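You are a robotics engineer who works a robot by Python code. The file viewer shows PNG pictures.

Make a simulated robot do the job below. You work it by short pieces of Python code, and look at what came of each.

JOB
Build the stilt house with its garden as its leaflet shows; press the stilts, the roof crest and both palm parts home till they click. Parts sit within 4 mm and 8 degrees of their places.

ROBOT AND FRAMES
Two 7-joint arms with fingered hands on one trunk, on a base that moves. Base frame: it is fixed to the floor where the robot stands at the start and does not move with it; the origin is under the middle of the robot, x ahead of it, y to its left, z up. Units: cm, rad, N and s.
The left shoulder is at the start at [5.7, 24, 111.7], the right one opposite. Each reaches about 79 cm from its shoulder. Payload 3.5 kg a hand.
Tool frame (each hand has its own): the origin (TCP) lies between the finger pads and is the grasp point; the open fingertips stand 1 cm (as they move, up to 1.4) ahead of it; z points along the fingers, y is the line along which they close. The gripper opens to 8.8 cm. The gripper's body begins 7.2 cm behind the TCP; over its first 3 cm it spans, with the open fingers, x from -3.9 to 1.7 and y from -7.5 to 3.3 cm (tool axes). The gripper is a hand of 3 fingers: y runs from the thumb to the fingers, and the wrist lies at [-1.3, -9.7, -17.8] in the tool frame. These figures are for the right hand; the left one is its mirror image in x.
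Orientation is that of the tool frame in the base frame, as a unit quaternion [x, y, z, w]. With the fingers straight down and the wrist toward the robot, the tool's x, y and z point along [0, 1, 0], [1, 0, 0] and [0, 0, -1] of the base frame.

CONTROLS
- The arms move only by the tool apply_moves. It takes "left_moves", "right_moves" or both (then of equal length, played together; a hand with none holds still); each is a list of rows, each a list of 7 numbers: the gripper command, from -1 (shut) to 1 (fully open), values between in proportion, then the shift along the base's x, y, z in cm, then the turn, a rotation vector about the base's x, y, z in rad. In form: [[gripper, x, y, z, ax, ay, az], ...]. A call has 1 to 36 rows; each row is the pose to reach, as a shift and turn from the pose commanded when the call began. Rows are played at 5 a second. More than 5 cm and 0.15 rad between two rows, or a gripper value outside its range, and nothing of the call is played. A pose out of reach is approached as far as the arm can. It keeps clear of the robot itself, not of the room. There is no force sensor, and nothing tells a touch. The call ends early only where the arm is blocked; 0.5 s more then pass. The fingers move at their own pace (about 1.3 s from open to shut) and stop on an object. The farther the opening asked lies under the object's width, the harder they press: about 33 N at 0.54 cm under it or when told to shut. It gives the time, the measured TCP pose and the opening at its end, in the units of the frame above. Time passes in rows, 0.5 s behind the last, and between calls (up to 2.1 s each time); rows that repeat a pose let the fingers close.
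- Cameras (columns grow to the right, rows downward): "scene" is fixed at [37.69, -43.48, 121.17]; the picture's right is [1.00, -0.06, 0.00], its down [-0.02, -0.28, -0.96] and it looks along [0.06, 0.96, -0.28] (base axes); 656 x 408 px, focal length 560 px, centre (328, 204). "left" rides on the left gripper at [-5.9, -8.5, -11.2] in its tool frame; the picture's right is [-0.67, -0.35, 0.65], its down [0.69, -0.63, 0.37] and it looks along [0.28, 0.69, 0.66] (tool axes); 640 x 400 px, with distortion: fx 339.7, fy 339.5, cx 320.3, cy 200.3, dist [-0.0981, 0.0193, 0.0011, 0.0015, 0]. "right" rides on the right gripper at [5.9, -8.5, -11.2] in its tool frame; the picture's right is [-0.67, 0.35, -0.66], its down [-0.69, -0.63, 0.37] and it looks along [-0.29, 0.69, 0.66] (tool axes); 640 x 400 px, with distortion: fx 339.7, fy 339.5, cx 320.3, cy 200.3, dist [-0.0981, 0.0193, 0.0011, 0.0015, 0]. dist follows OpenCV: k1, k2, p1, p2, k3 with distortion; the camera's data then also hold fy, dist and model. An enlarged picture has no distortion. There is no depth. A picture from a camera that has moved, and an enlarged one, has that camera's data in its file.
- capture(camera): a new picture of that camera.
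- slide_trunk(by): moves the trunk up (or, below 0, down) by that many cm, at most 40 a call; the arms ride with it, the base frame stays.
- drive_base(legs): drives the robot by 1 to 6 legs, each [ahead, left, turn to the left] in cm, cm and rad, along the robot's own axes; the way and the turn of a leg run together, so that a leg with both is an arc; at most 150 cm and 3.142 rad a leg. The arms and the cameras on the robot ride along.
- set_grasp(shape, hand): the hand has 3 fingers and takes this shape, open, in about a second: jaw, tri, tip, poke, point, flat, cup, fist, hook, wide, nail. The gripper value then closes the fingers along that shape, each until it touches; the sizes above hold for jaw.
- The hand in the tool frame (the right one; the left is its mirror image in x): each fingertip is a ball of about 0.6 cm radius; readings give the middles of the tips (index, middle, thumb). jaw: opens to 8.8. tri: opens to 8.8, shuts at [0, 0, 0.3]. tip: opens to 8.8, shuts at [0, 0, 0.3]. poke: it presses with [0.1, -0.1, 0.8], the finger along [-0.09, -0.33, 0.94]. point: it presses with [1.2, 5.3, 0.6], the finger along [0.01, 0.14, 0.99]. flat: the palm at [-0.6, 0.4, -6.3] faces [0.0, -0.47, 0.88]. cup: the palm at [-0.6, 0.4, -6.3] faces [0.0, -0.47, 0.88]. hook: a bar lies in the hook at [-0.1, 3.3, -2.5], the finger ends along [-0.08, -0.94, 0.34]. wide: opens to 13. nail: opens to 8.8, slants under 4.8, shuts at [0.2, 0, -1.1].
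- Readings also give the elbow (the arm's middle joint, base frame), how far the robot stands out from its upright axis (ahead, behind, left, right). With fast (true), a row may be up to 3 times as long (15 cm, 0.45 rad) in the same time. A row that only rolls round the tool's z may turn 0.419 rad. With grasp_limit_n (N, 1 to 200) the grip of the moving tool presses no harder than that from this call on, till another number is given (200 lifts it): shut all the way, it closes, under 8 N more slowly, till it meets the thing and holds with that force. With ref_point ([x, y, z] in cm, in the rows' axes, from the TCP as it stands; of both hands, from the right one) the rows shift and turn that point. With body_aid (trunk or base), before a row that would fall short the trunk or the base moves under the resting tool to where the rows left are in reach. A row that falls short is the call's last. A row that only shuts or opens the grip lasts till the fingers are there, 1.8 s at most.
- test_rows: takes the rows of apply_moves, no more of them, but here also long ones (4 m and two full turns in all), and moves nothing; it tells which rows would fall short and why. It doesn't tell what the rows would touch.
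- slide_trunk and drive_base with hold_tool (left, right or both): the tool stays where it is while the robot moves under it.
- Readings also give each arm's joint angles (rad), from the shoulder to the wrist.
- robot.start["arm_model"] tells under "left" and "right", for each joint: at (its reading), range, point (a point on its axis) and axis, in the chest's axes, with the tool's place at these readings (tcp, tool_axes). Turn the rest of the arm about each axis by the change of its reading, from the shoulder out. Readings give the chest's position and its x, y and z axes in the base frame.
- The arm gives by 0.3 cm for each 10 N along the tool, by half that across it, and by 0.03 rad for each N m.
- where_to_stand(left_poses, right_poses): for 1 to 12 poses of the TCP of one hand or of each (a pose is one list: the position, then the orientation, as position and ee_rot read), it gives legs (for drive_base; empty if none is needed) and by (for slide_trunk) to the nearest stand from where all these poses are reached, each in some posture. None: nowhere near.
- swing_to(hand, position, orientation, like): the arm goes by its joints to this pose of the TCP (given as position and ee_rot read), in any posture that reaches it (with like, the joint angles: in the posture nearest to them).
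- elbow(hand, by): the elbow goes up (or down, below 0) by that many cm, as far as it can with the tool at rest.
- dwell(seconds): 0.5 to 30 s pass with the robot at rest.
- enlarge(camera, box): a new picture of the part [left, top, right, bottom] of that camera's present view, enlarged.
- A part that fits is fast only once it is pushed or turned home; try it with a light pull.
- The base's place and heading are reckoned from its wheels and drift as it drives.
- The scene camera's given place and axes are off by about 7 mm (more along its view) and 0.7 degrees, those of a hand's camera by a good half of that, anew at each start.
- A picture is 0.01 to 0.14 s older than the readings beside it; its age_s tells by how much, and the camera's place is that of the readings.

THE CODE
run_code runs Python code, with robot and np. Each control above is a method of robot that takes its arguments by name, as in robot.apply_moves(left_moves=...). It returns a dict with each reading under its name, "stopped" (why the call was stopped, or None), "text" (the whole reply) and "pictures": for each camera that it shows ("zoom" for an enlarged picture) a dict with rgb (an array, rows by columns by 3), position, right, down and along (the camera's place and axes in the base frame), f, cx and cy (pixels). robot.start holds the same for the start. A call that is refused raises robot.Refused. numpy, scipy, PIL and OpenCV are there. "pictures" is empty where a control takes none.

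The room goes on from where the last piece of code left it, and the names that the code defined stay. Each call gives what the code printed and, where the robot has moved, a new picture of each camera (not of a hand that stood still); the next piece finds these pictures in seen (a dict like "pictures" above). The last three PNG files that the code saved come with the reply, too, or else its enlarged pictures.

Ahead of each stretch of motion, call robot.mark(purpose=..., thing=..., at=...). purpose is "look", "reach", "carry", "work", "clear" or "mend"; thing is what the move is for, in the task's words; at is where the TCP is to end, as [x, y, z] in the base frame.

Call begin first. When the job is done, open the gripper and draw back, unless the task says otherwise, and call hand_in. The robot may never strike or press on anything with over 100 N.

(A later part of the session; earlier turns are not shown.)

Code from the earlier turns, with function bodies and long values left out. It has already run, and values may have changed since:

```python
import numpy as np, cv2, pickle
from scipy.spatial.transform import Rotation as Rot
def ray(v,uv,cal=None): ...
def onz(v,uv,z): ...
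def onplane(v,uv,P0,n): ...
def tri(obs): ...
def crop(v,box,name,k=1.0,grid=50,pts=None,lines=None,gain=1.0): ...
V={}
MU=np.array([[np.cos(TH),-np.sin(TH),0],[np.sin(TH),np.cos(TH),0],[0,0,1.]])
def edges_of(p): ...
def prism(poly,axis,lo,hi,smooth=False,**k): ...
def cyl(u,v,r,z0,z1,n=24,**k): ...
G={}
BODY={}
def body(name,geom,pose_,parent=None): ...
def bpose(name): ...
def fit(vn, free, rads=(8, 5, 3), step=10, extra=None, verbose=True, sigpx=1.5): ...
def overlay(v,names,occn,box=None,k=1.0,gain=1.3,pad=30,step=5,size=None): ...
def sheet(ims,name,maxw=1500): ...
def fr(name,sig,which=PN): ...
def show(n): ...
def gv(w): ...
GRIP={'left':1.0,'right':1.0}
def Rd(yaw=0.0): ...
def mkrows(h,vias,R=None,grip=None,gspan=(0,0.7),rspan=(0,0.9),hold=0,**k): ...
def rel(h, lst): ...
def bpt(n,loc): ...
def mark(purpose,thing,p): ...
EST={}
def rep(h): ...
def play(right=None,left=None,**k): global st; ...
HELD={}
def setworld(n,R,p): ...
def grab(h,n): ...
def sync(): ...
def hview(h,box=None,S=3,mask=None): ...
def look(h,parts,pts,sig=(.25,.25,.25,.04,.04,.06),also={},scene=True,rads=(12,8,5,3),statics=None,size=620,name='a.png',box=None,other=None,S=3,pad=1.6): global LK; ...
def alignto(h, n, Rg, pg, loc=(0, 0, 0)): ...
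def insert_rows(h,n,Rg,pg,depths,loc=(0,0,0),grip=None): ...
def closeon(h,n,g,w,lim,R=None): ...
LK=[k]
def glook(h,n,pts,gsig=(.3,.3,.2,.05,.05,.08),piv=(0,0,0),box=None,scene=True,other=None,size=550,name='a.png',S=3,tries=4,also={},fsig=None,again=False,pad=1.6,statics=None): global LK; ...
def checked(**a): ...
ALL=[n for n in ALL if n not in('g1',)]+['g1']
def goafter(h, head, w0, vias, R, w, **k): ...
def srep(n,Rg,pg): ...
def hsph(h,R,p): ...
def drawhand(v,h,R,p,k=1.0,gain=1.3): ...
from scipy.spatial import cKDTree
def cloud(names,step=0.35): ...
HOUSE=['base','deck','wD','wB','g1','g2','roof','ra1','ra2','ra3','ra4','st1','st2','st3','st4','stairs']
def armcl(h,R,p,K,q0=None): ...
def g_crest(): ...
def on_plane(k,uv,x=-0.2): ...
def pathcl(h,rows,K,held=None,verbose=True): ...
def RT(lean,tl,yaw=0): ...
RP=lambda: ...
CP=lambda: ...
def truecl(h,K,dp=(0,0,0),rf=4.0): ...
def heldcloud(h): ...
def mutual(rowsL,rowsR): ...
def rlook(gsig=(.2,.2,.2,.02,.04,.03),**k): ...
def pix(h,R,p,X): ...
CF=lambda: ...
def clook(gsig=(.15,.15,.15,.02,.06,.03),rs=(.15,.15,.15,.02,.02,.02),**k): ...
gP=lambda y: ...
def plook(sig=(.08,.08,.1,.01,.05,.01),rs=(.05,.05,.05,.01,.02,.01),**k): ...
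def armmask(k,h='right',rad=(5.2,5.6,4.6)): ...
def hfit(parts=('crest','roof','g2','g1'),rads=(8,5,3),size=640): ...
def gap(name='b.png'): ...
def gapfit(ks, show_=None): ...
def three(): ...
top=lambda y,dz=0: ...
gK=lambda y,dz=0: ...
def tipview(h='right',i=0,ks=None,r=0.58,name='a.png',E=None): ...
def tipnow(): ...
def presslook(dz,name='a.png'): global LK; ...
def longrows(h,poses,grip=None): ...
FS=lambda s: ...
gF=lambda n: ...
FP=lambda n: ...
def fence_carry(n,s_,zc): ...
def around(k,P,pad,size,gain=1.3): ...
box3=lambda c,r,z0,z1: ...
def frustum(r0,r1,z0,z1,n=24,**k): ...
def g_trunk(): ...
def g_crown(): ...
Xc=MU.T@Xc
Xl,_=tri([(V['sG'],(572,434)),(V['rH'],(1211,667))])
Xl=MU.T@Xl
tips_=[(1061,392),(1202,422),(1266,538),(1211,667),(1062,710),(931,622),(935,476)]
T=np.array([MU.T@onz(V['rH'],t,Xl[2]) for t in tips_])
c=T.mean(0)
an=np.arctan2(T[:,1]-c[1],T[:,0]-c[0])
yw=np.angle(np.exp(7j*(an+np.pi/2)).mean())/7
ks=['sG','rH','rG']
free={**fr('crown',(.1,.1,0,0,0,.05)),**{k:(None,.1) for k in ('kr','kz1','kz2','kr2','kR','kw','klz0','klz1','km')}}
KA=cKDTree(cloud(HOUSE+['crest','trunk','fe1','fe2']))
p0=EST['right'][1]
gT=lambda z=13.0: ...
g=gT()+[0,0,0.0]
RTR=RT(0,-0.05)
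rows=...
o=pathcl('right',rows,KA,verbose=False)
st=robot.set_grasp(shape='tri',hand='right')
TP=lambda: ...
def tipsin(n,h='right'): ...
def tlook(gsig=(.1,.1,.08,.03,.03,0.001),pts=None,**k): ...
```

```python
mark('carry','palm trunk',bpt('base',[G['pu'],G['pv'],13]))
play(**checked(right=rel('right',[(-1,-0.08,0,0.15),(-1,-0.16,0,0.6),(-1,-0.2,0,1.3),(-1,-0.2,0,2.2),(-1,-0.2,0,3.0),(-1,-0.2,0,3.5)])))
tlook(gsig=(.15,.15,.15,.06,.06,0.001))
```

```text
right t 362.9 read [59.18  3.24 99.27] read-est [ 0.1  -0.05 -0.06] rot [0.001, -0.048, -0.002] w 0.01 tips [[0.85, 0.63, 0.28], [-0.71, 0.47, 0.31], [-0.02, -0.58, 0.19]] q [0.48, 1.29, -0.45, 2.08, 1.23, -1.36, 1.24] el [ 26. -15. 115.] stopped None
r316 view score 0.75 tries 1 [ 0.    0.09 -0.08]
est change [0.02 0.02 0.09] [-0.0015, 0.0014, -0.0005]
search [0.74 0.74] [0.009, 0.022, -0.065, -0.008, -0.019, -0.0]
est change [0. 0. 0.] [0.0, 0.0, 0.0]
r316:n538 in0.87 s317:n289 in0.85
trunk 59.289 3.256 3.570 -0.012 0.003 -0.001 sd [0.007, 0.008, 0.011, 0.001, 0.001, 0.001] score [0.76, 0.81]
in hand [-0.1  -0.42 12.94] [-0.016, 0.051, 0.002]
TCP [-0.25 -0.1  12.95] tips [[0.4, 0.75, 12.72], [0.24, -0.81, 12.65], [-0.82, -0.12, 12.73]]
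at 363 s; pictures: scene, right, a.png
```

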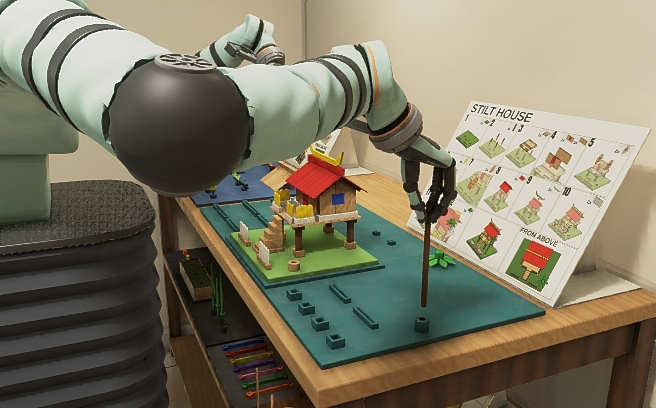

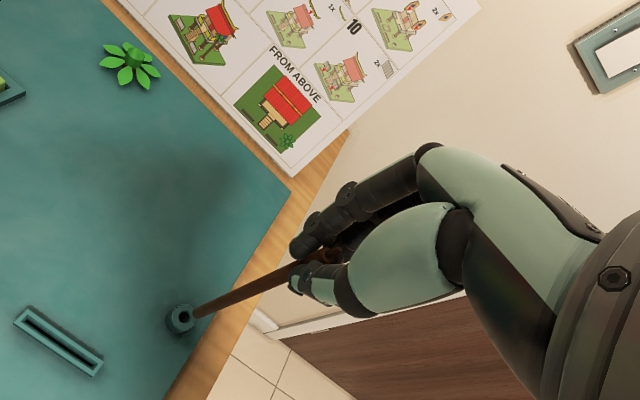

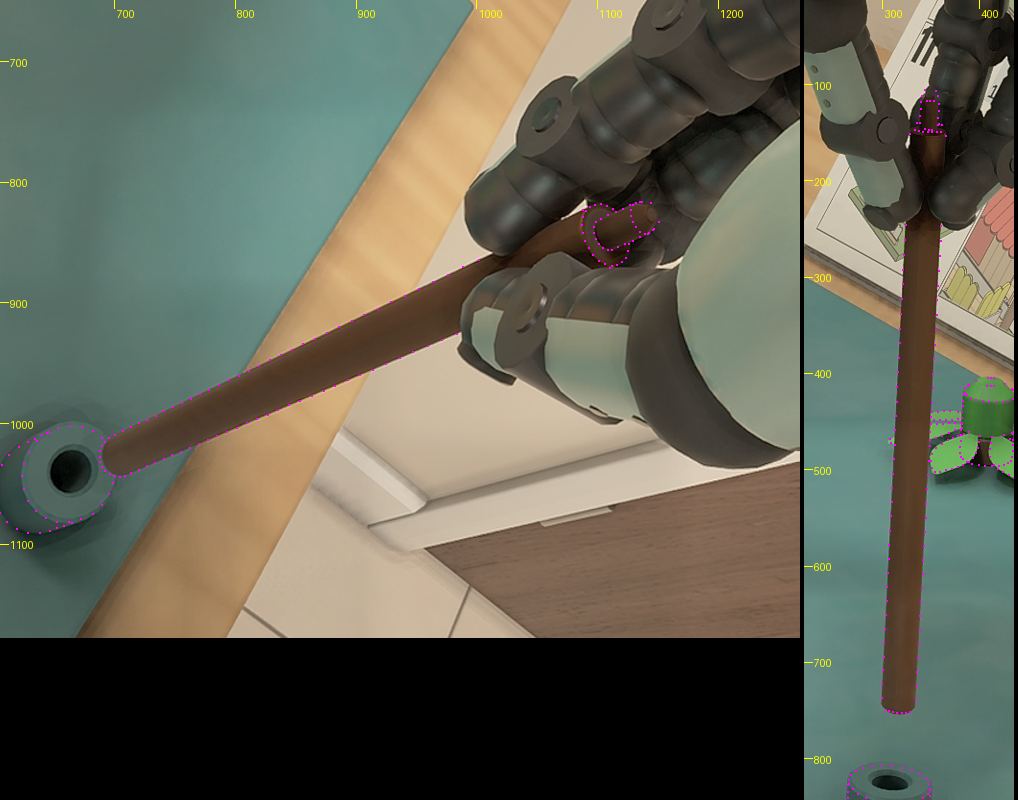

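```python
PS=lambda:(bpose('base')[0],bpt('base',[G['pu'],G['pv'],0]))
G['trunk.yaw']=0.0;grab('right','trunk')
Rt,pt=alignto('right','trunk',PS()[0],PS()[1]+[0,0,G['ph']+0.5]);p0=EST['right'][1]
rows=mkrows('right',[[54,17,100.0],pt+[0,0,0.7],pt],Rt,rad=[4,0.6],vmax=2.4)
K=cKDTree(cloud(HOUSE+['crest','fe1','fe2']))
o=pathcl('right',rows,K,heldcloud('right'),verbose=False);print(len(rows),[(float(x[3]),float(x[6]),float(x[7])) for x in o])
play(**checked(right=rows))
TP2=lambda:TP()+[PS()[1]+[1.2,1.2,0],PS()[1]-[1.2,1.2,0]]
def tlook2(gsig=(.15,.15,.15,.03,.03,0.001),**k):
    tlook(gsig=gsig,pts=TP2(),other=('left',[440,0,640,200]),**k);srep('trunk',*PS());print('top off',(bpt('trunk',[0,0,14])-PS()[1]-[0,0,14]).round(2))
tlook2()
```

```text
13 [(18.2, 20.4, 0.41), (18.3, 18.4, 0.36), (18.4, 16.2, 0.31), (17.5, 14.0, 0.26), (15.3, 11.9, 0.22), (13.2, 9.8, 0.19), (11.3, 7.7, 0.16), (9.5, 5.7, 0.13), (8.1, 4.0, 0.11), (7.1, 2.3, 0.1), (6.6, 1.2, 0.09), (6.6, 1.1, 0.1), (6.6, 0.5, 0.1)]
right t 366.7 read [49.33 26.44 99.07] read-est [ 0.13 -0.02  0.05] rot [0.018, -0.054, 0.001] w 0.01 tips [[0.67, 0.22, 0.28], [-0.79, 0.26, 0.2], [-0.03, -0.26, 0.15]] q [0.88, 0.74, -0.97, 2.41, 1.33, -2.35, 2.32] el [ 39.  -3. 109.] stopped None
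r318 view score 0.59 tries 8 [-0.03 -0.02 -0.13]
l320 view score 0.59 tries 8 [ 0.08 -0.1  -0.08]
est change [0.08 0.05 0.03] [0.0025, 0.0014, 0.0023]
search [0.14 0.14] [0.113, 0.042, -0.106, -0.0, 0.032, -0.0]
est change [0. 0. 0.] [0.0, 0.0, 0.0]
r318:n2887 in0.69 s319:n1573 in0.67 l320:n1107 in0.67
trunk 49.219 26.692 3.141 -0.000 0.033 0.004 sd [0.012, 0.012, 0.021, 0.002, 0.002, 0.001] score [0.24, 0.19, 0.02]
in hand [-0.07 -0.71 13.04] [-0.018, 0.084, 0.002]
TCP [-0.38 -0.16 13.05] tips [[-0.14, 0.51, 12.8], [-0.1, -0.95, 12.86], [-0.63, -0.19, 12.88]]
trunk off [-0.23, 0.12, 1.71] rot [0.0, 0.034, 0.002]
top off [0.23 0.13 1.7 ]
at 367 s; pictures: scene, right, a.png
```

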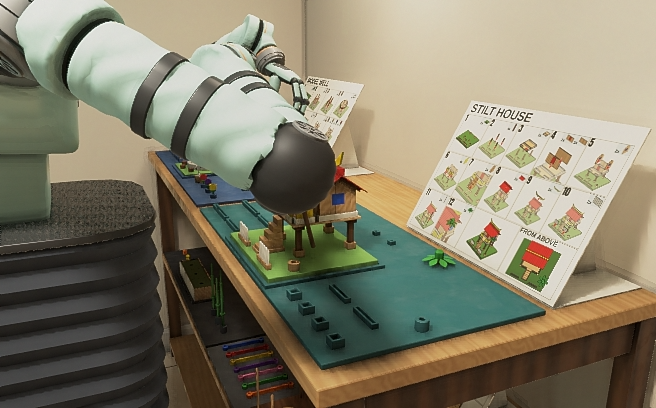

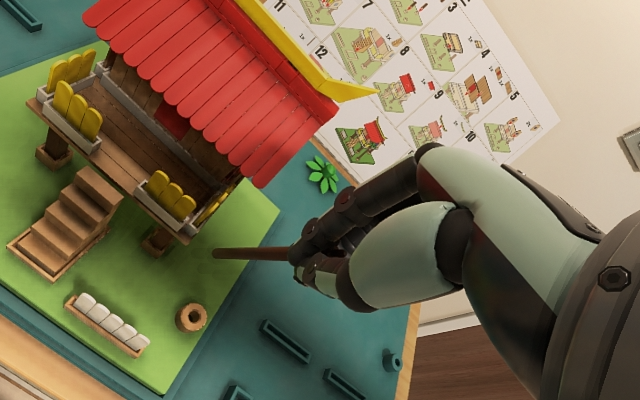

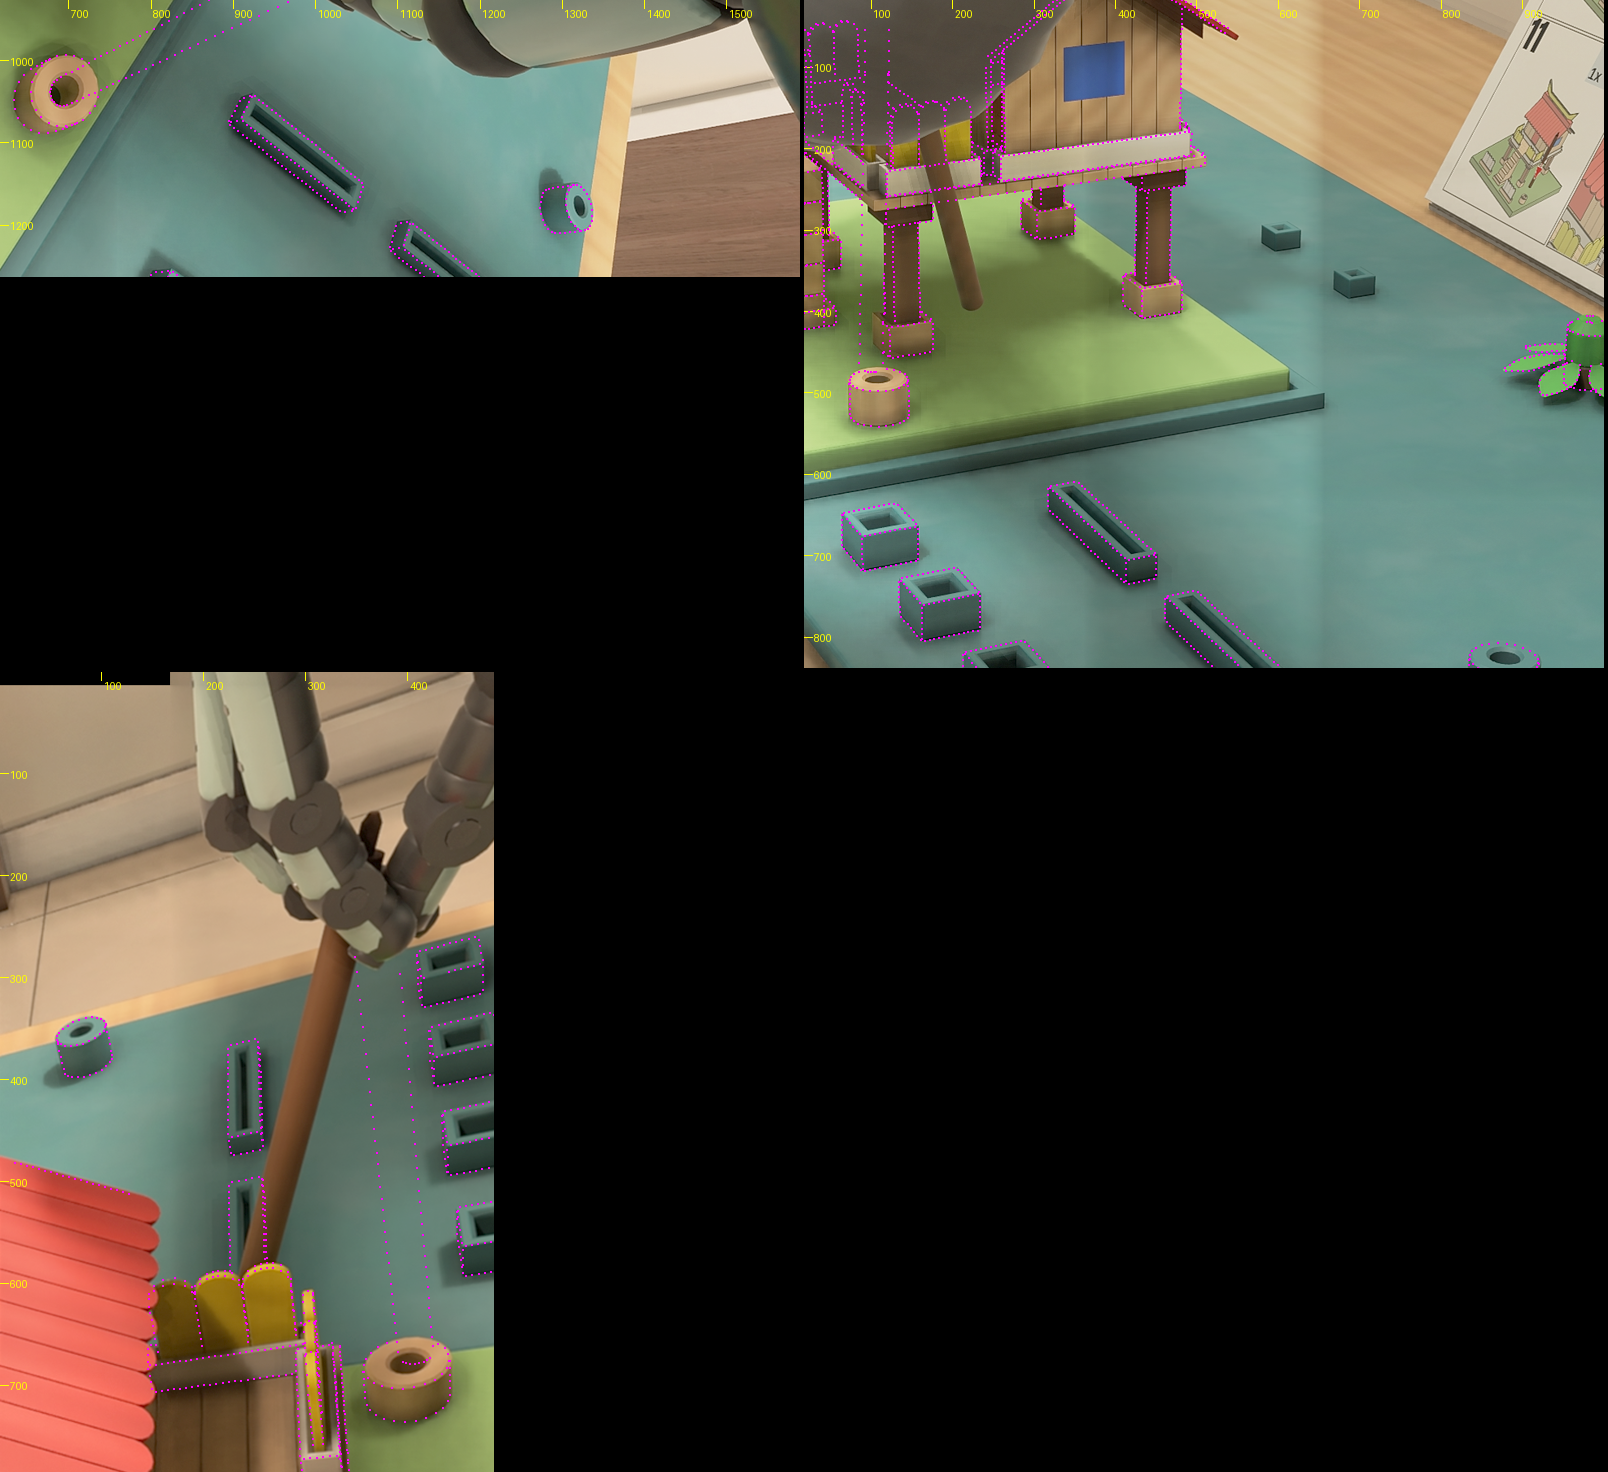

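```python
print(LK)
kr,ks_,kl=LK
a=hview('right',[195,200,400,330],S=6);b=hview('left',[480,0,600,130],S=6)
sheet([crop(V[a],[0,0,*V[a].img.shape[1::-1]],None,0.9,grid=100,gain=1.6),crop(V[b],[0,0,*V[b].img.shape[1::-1]],None,1.0,grid=100,gain=1.6)],'b.png',1990)
# foot and top from the views
Rt,pt=EST['right']
def planeof(k,uv0,uv1):
    p,d0=ray(V[k],uv0);_,d1=ray(V[k],uv1);n=np.cross(d0,d1);return n/np.linalg.norm(n),p
n1,c1=planeof(ks_,(175,180),(224,393));n2,c2=planeof(kl,(335,260),(255,590))
ax=np.cross(n1,n2);ax/=np.linalg.norm(ax);ax*=np.sign(ax[2])
foot=onplane(V[ks_],(224,393),c2,n2);print('foot',MU.T@foot,'axis',MU.T@ax)
ax=MU.T@ax;rv=np.cross([0,0,1.],ax);rv*=np.arccos(ax[2])/np.linalg.norm(rv)
setworld('trunk',Rot.from_rotvec(rv).as_matrix(),MU.T@foot)
armmask(ks_)
fit({k:(['trunk'],['trunk','deck','roof','ra1','ra2','ra3','ra4']) for k in LK},fr('trunk',(.3,.3,.3,.05,.05,0)),rads=(20,12,8,5,3),step=7)
print(show('trunk'));grab('right','trunk');tipsin('trunk');print(bpose('trunk')[1],bpose('trunk')[0][:,2])
sheet([overlay(V[k],['trunk'],['trunk'],size=640,step=8,pad=60) for k in LK],'a.png',1990)
```

```text
['r318', 's319', 'l320']
foot [53.55 28.15 87.05] axis [-0.29 -0.25  0.93]
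r318:n63 in0.35 s319:n40 in0.23 l320:n67 in0.78
trunk 53.594 28.327 4.475 0.278 -0.303 0.000
TCP [-0.6   1.62 12.51] tips [[-0.48, 2.19, 12.02], [-0.36, 0.8, 12.46], [-0.88, 1.56, 12.44]]
[53.6  28.32 87.33] [-0.29 -0.27  0.92]
at 367 s; pictures: b.png, a.png
```

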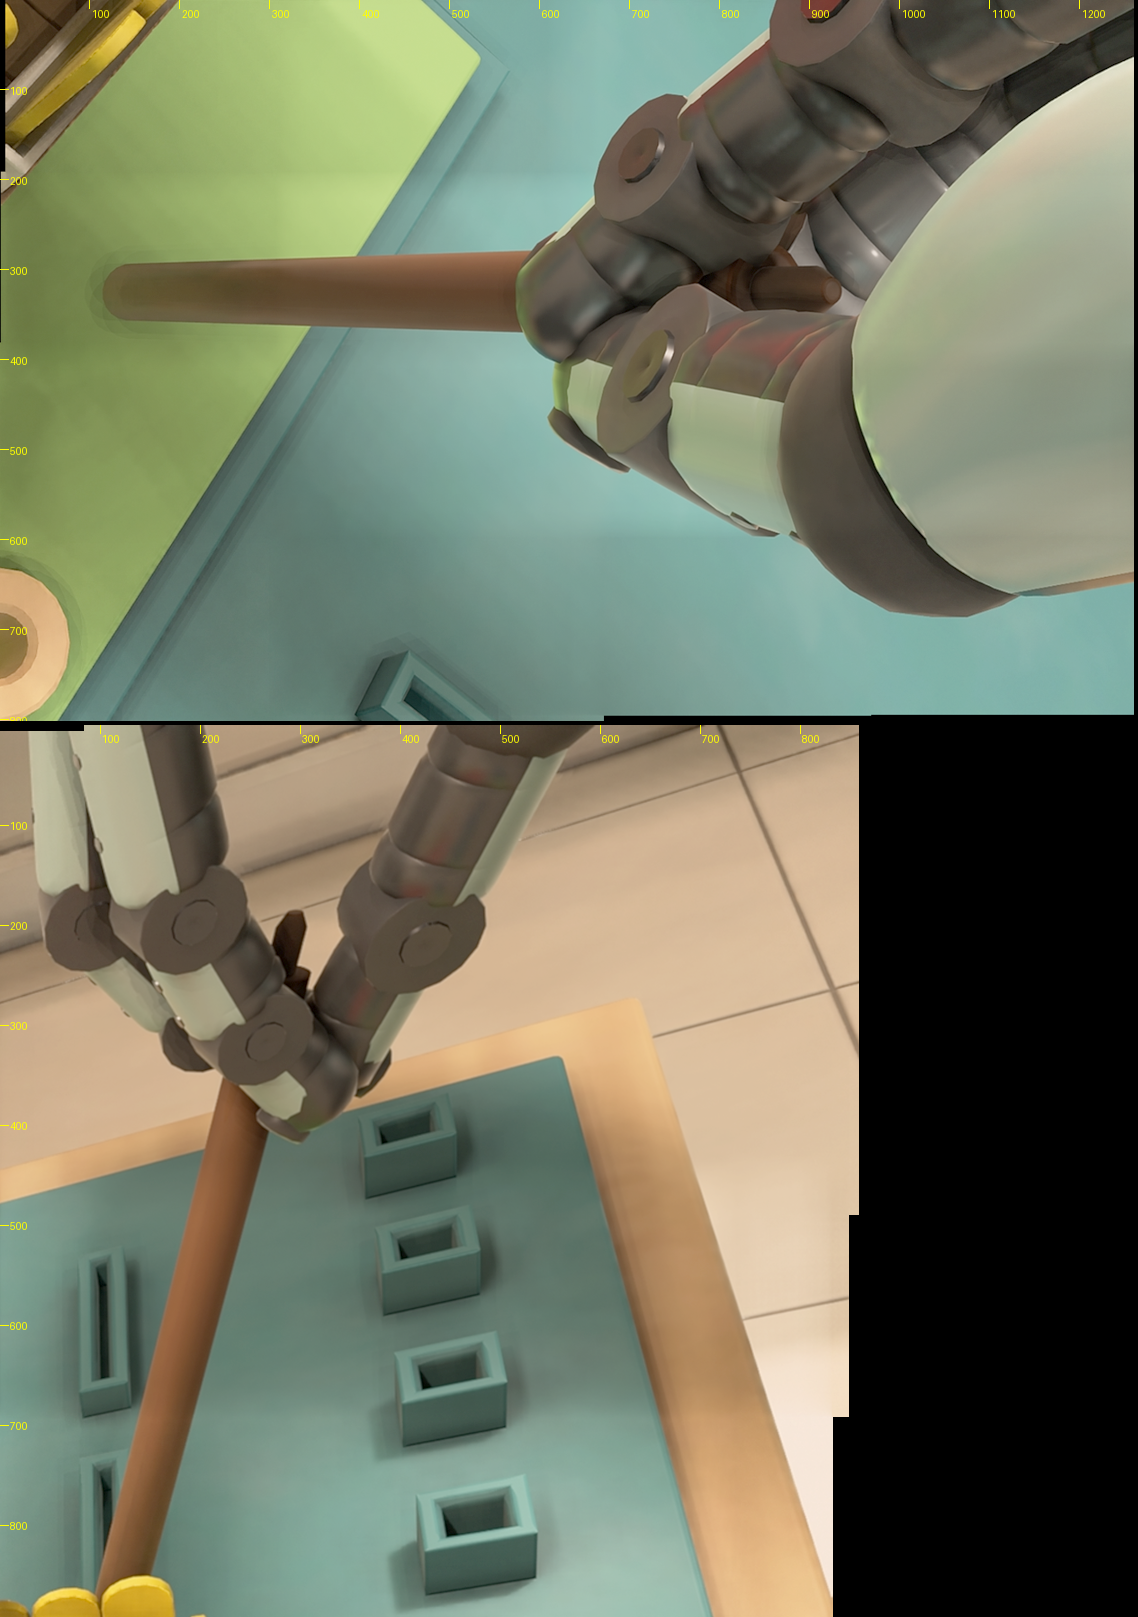

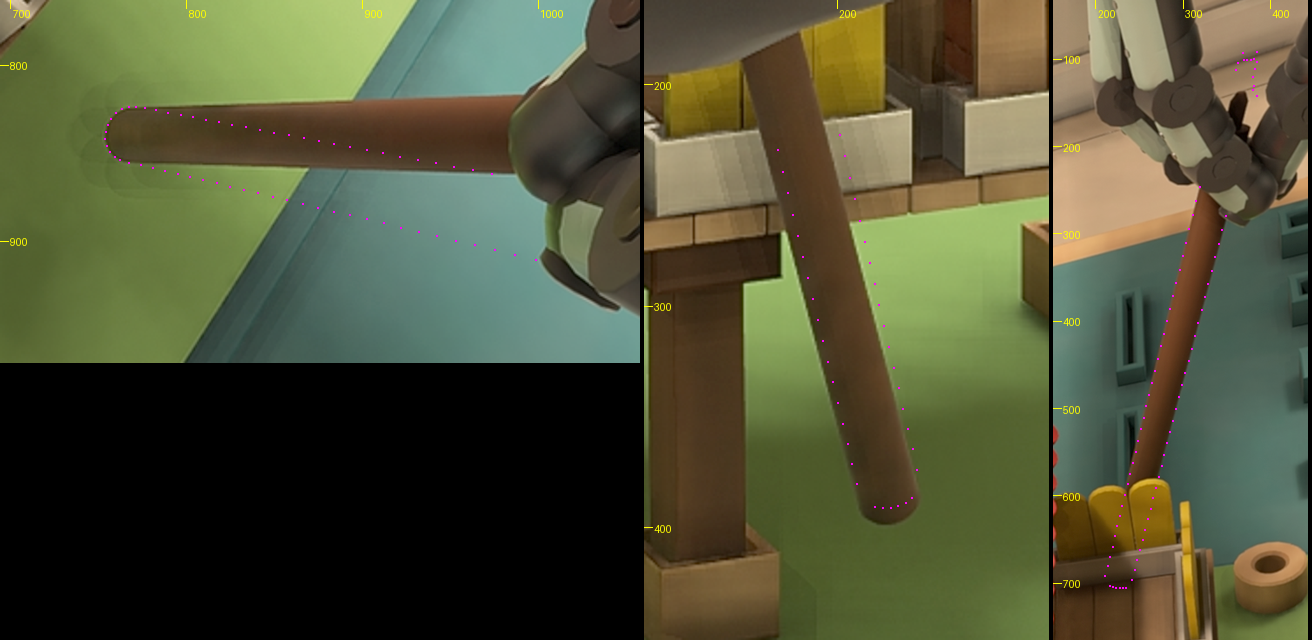

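```python
V[a].d=V[kr].d.copy();V[b].d=V[kl].d.copy()
foot,e1=tri([(V[kr],(768,839)),(V[ks_],(223.5,391))]);tip_,e2=tri([(V[a],(926,325)),(V[b],(296,188))])
foot,tip_=MU.T@foot,MU.T@tip_;ax=tip_-foot;print(foot,e1,tip_,e2,np.linalg.norm(ax));ax/=np.linalg.norm(ax)
rv=np.cross([0,0,1.],ax);rv*=np.arccos(ax[2])/np.linalg.norm(rv)
setworld('trunk',Rot.from_rotvec(rv).as_matrix(),foot)
fit({k:(['trunk'],['trunk','deck','roof','ra1','ra2','ra3','ra4']) for k in LK},fr('trunk',(.2,.2,.2,.03,.03,0)),rads=(8,5,3),step=7)
print(show('trunk'));grab('right','trunk');tipsin('trunk');print(bpose('trunk')[1],bpose('trunk')[0][:,2])
sheet([overlay(V[k],['trunk'],['trunk'],size=640,step=8,pad=60) for k in LK]+[overlay(V[k],['trunk'],['trunk'],size=900,step=8,pad=60) for k in (a,b)],'a.png',1990)
```

```text
[53.65 28.29 87.09] [0.07127248127906108, 0.0712724812790472] [ 49.51  26.32 100.92] [0.009683694702035846, 0.009683694702071314] 14.572890446725781
r318:n96 in0.79 s319:n38 in0.92 l320:n60 in0.68
trunk 53.633 28.370 4.216 0.145 -0.284 0.000
TCP [-0.81 -0.02 12.86] tips [[-0.67, 0.6, 12.45], [-0.59, -0.84, 12.71], [-1.09, -0.07, 12.78]]
[53.64 28.36 87.08] [-0.28 -0.14  0.95]
at 367 s; pictures: a.png
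```

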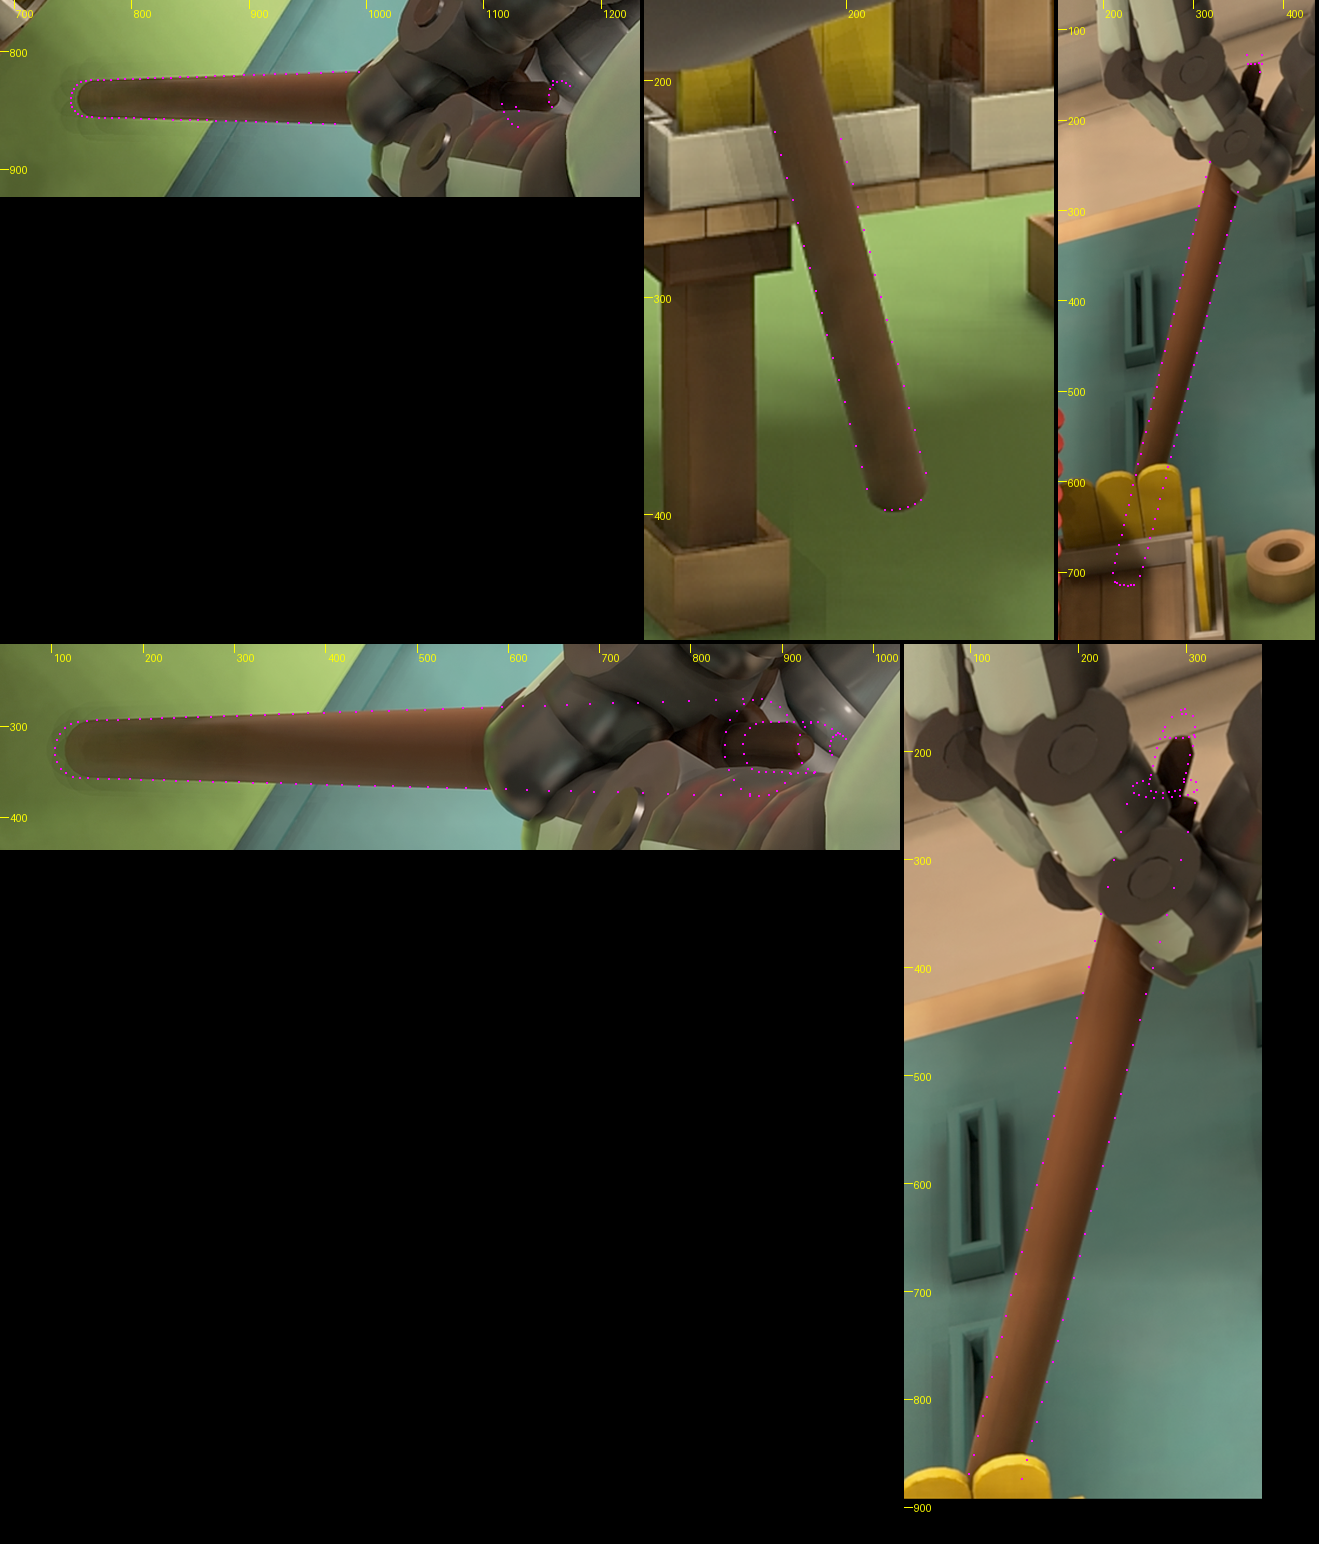

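```python
setworld('trunk',bpose('trunk')[0],bpose('trunk')[1]+[0,-0.08,-0.08]);grab('right','trunk')
def upright(h,n,pg):
    # least turn that makes the part's axis vertical
    R,p=bpose(n);z=R[:,2];rv=np.cross(z,[0,0,1.]);s=np.linalg.norm(rv);Q=Rot.from_rotvec(rv/max(s,1e-9)*np.arctan2(s,z[2])).as_matrix()
    return Q@R,np.array(pg)
Rg,pg=upright('right','trunk',PS()[1]+[0,0,G['ph']+0.55])
Rt,pt=alignto('right','trunk',Rg,pg);print(pt,Rot.from_matrix(Rt@Rd().T).as_rotvec())
rows=mkrows('right',[pt],Rt,rspan=(0,1),minrows=7)
o=pathcl('right',rows,K,heldcloud('right'),verbose=False);print(len(rows),[(float(x[3]),float(x[6]),float(x[7])) for x in o])
a_=checked(right=rows)
mark('mend','palm trunk, hang it upright over its socket',pt)
play(**a_);sync()
def tlook2(gsig=(.15,.15,.15,.03,.03,0.001),**k):
    sync();tlook(gsig=gsig,pts=TP2(),other=('left',[440,0,640,200]),**k);print('foot off',(bpose('trunk')[1]-PS()[1]).round(2),'axis',bpose('trunk')[0][:,2].round(3),'top off',(bpt('trunk',[0,0,14])-PS()[1]-[0,0,14]).round(2))
tlook2(gsig=(.15,.15,.2,.06,.06,.001))
```

```text
[48.68 26.62 99.05] [-0.13  0.23  0.  ]
7 [(6.6, 2.5, 0.11), (6.5, 2.3, 0.13), (6.3, 1.6, 0.16), (6.1, 0.8, 0.2), (5.9, 0.6, 0.24), (5.7, 0.6, 0.27), (5.7, 0.5, 0.29)]
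right t 368.5 read [48.9  26.53 99.05] read-est [ 0.23 -0.09  0.  ] rot [-0.135, 0.234, 0.0] w 0.01 tips [[0.72, 0.14, 0.32], [-0.82, 0.22, 0.26], [-0.03, -0.26, 0.15]] q [1.13, 0.73, -1.06, 2.22, 1.82, -2.42, 2.41] el [ 42.  -1. 114.] stopped None
r323 view score 0.58 tries 8 [-0.21 -0.2  -0.01]
l325 view score 0.58 tries 8 [ 0.06 -0.1  -0.07]
est change [ 0.04  0.06 -0.02] [-0.0111, 0.0033, 0.0012]
search [0.71 0.71] [-0.056, 0.192, -0.052, 0.046, -0.092, -0.0]
est change [0. 0. 0.] [0.0, 0.0, 0.0]
r323:n2706 in0.76 s324:n1875 in0.81 l325:n1117 in0.72
trunk 50.558 27.260 3.233 0.034 -0.089 0.001 sd [0.006, 0.011, 0.012, 0.001, 0.001, 0.001] score [0.72, 0.79, 0.7]
in hand [ 2.28  4.84 11.96] [0.173, -0.326, -0.002]
TCP [-0.71 -0.1  13.08] tips [[-0.7, 0.56, 12.62], [-0.56, -0.95, 12.91], [-1.0, -0.14, 13.03]]
foot off [1.1  0.69 1.8 ] axis [-0.09 -0.03  0.99] top off [-0.14  0.22  1.74]
at 369 s; pictures: scene, right, a.png
```

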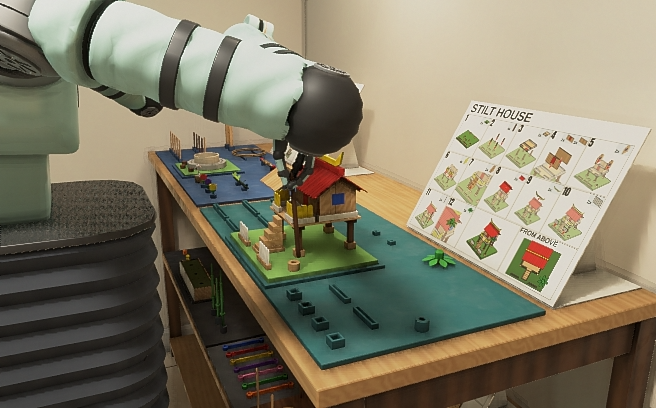

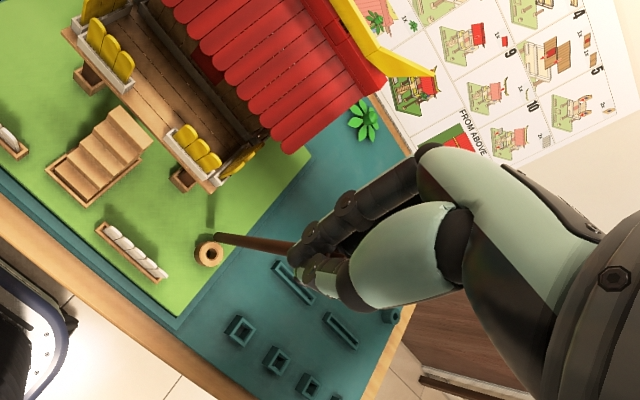

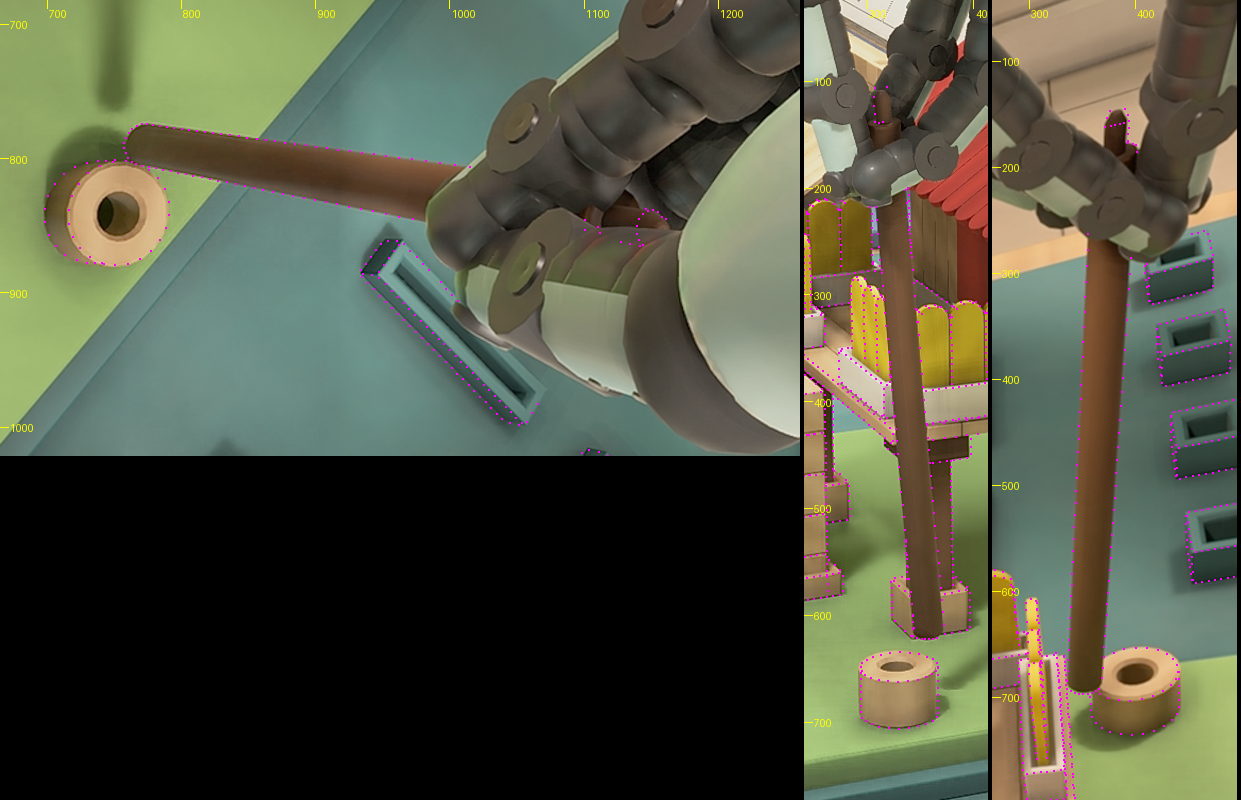

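```python
def ualign(dz,n=3,lead=(0,0),f=1.0):
    Rg,pg=upright('right','trunk',PS()[1]+[lead[0],lead[1],dz])
    if f<1: R=bpose('trunk')[0];Rg=Rot.from_rotvec(f*Rot.from_matrix(Rg@R.T).as_rotvec()).as_matrix()@R
    Rt,pt=alignto('right','trunk',Rg,pg)
    play(**checked(right=mkrows('right',[pt],Rt,rspan=(0,1),minrows=n)));sync()
ualign(G['ph']+0.22,3,lead=(-0.05,-0.03))
tlook2(gsig=(.12,.12,.15,.04,.04,.001))
```

```text
right t 369.4 read [48.71 26.34 98.94] read-est [ 0.01 -0.09  0.06] rot [-0.167, 0.322, 0.004] w 0.01 tips [[0.72, 0.14, 0.32], [-0.82, 0.22, 0.26], [-0.03, -0.26, 0.15]] q [1.16, 0.72, -1.07, 2.16, 1.91, -2.41, 2.37] el [ 43.  -0. 115.] stopped None
r326 view score 0.61 tries 8 [-0.09 -0.11  0.03]
l328 view score 0.58 tries 8 [ 0.05 -0.1  -0.08]
est change [-0.01  0.05 -0.01] [0.0027, -0.0021, 0.0009]
search [0.77 0.77] [0.002, -0.008, -0.017, 0.009, -0.004, -0.0]
est change [0. 0. 0.] [0.0, 0.0, 0.0]
r326:n2506 in0.78 s327:n1861 in0.83 l328:n1124 in0.72
trunk 49.484 26.726 2.893 0.011 -0.007 0.002 sd [0.005, 0.01, 0.012, 0.001, 0.001, 0.001] score [0.81, 0.89, 0.71]
in hand [ 2.39  4.91 11.95] [0.182, -0.331, -0.0]
TCP [-0.71 -0.08 13.12] tips [[-0.7, 0.57, 12.65], [-0.56, -0.94, 12.95], [-1.01, -0.12, 13.07]]
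foot off [0.03 0.16 1.46] axis [-0.01 -0.01  1.  ] top off [-0.06 -0.    1.46]
at 369 s; pictures: scene, right, a.png
```

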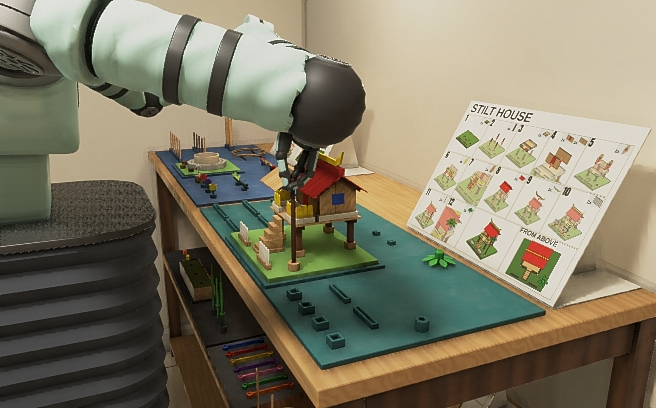

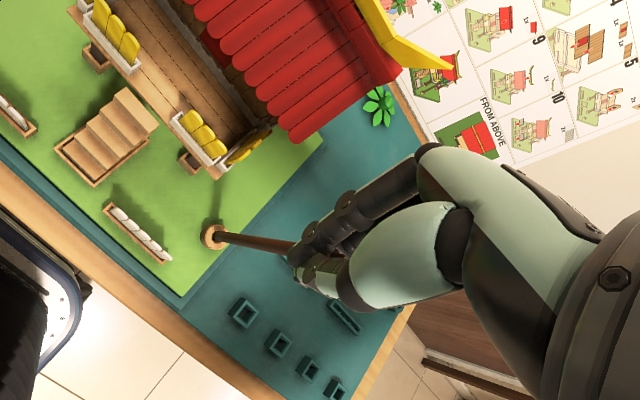

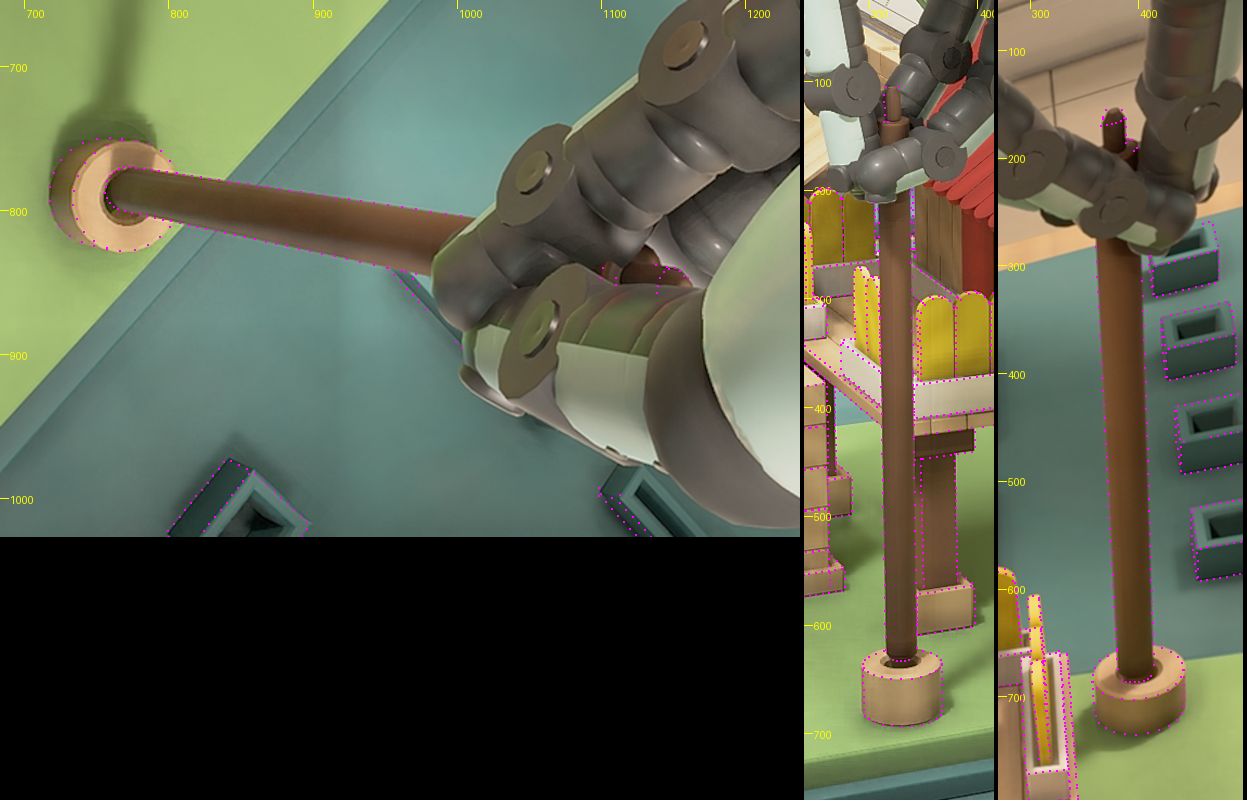

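```python
Rg,pg=upright('right','trunk',PS()[1]+[-0.02,-0.06,0])
play(**checked(right=insert_rows('right','trunk',Rg,pg,[1.42,1.3,1.1,0.9,0.7])))
tlook2(gsig=(.1,.1,.25,.02,.02,.001))
```

```text
right t 370.9 read [48.87 26.34 98.1 ] read-est [ 0.14 -0.08 -0.01] rot [-0.175, 0.324, 0.003] w 0.01 tips [[0.72, 0.14, 0.32], [-0.82, 0.22, 0.26], [-0.03, -0.26, 0.15]] q [1.14, 0.72, -1.08, 2.15, 1.89, -2.4, 2.36] el [ 42.  -0. 115.] stopped None
r329 view score 0.62 tries 8 [-0.16 -0.16 -0.04]
l331 view score 0.58 tries 8 [ 0.06 -0.09 -0.06]
est change [-0.01 -0.04  0.02] [0.0038, -0.0026, 0.0009]
search [0.78 0.78] [-0.0, -0.003, 0.041, 0.005, 0.001, -0.0]
est change [0. 0. 0.] [0.0, 0.0, 0.0]
r329:n2452 in0.78 s330:n1796 in0.80 l331:n1093 in0.72
trunk 49.441 26.570 2.168 0.007 -0.001 0.003 sd [0.006, 0.014, 0.016, 0.002, 0.001, 0.001] score [0.83, 0.89, 0.73]
in hand [ 2.44  4.89 11.94] [0.186, -0.33, 0.001]
TCP [-0.71 -0.08 13.11] tips [[-0.7, 0.57, 12.64], [-0.56, -0.94, 12.95], [-1.01, -0.12, 13.06]]
foot off [-0.01  0.    0.74] axis [-0.   -0.01  1.  ] top off [-0.03 -0.1   0.74]
at 371 s; pictures: scene, right, a.png
```

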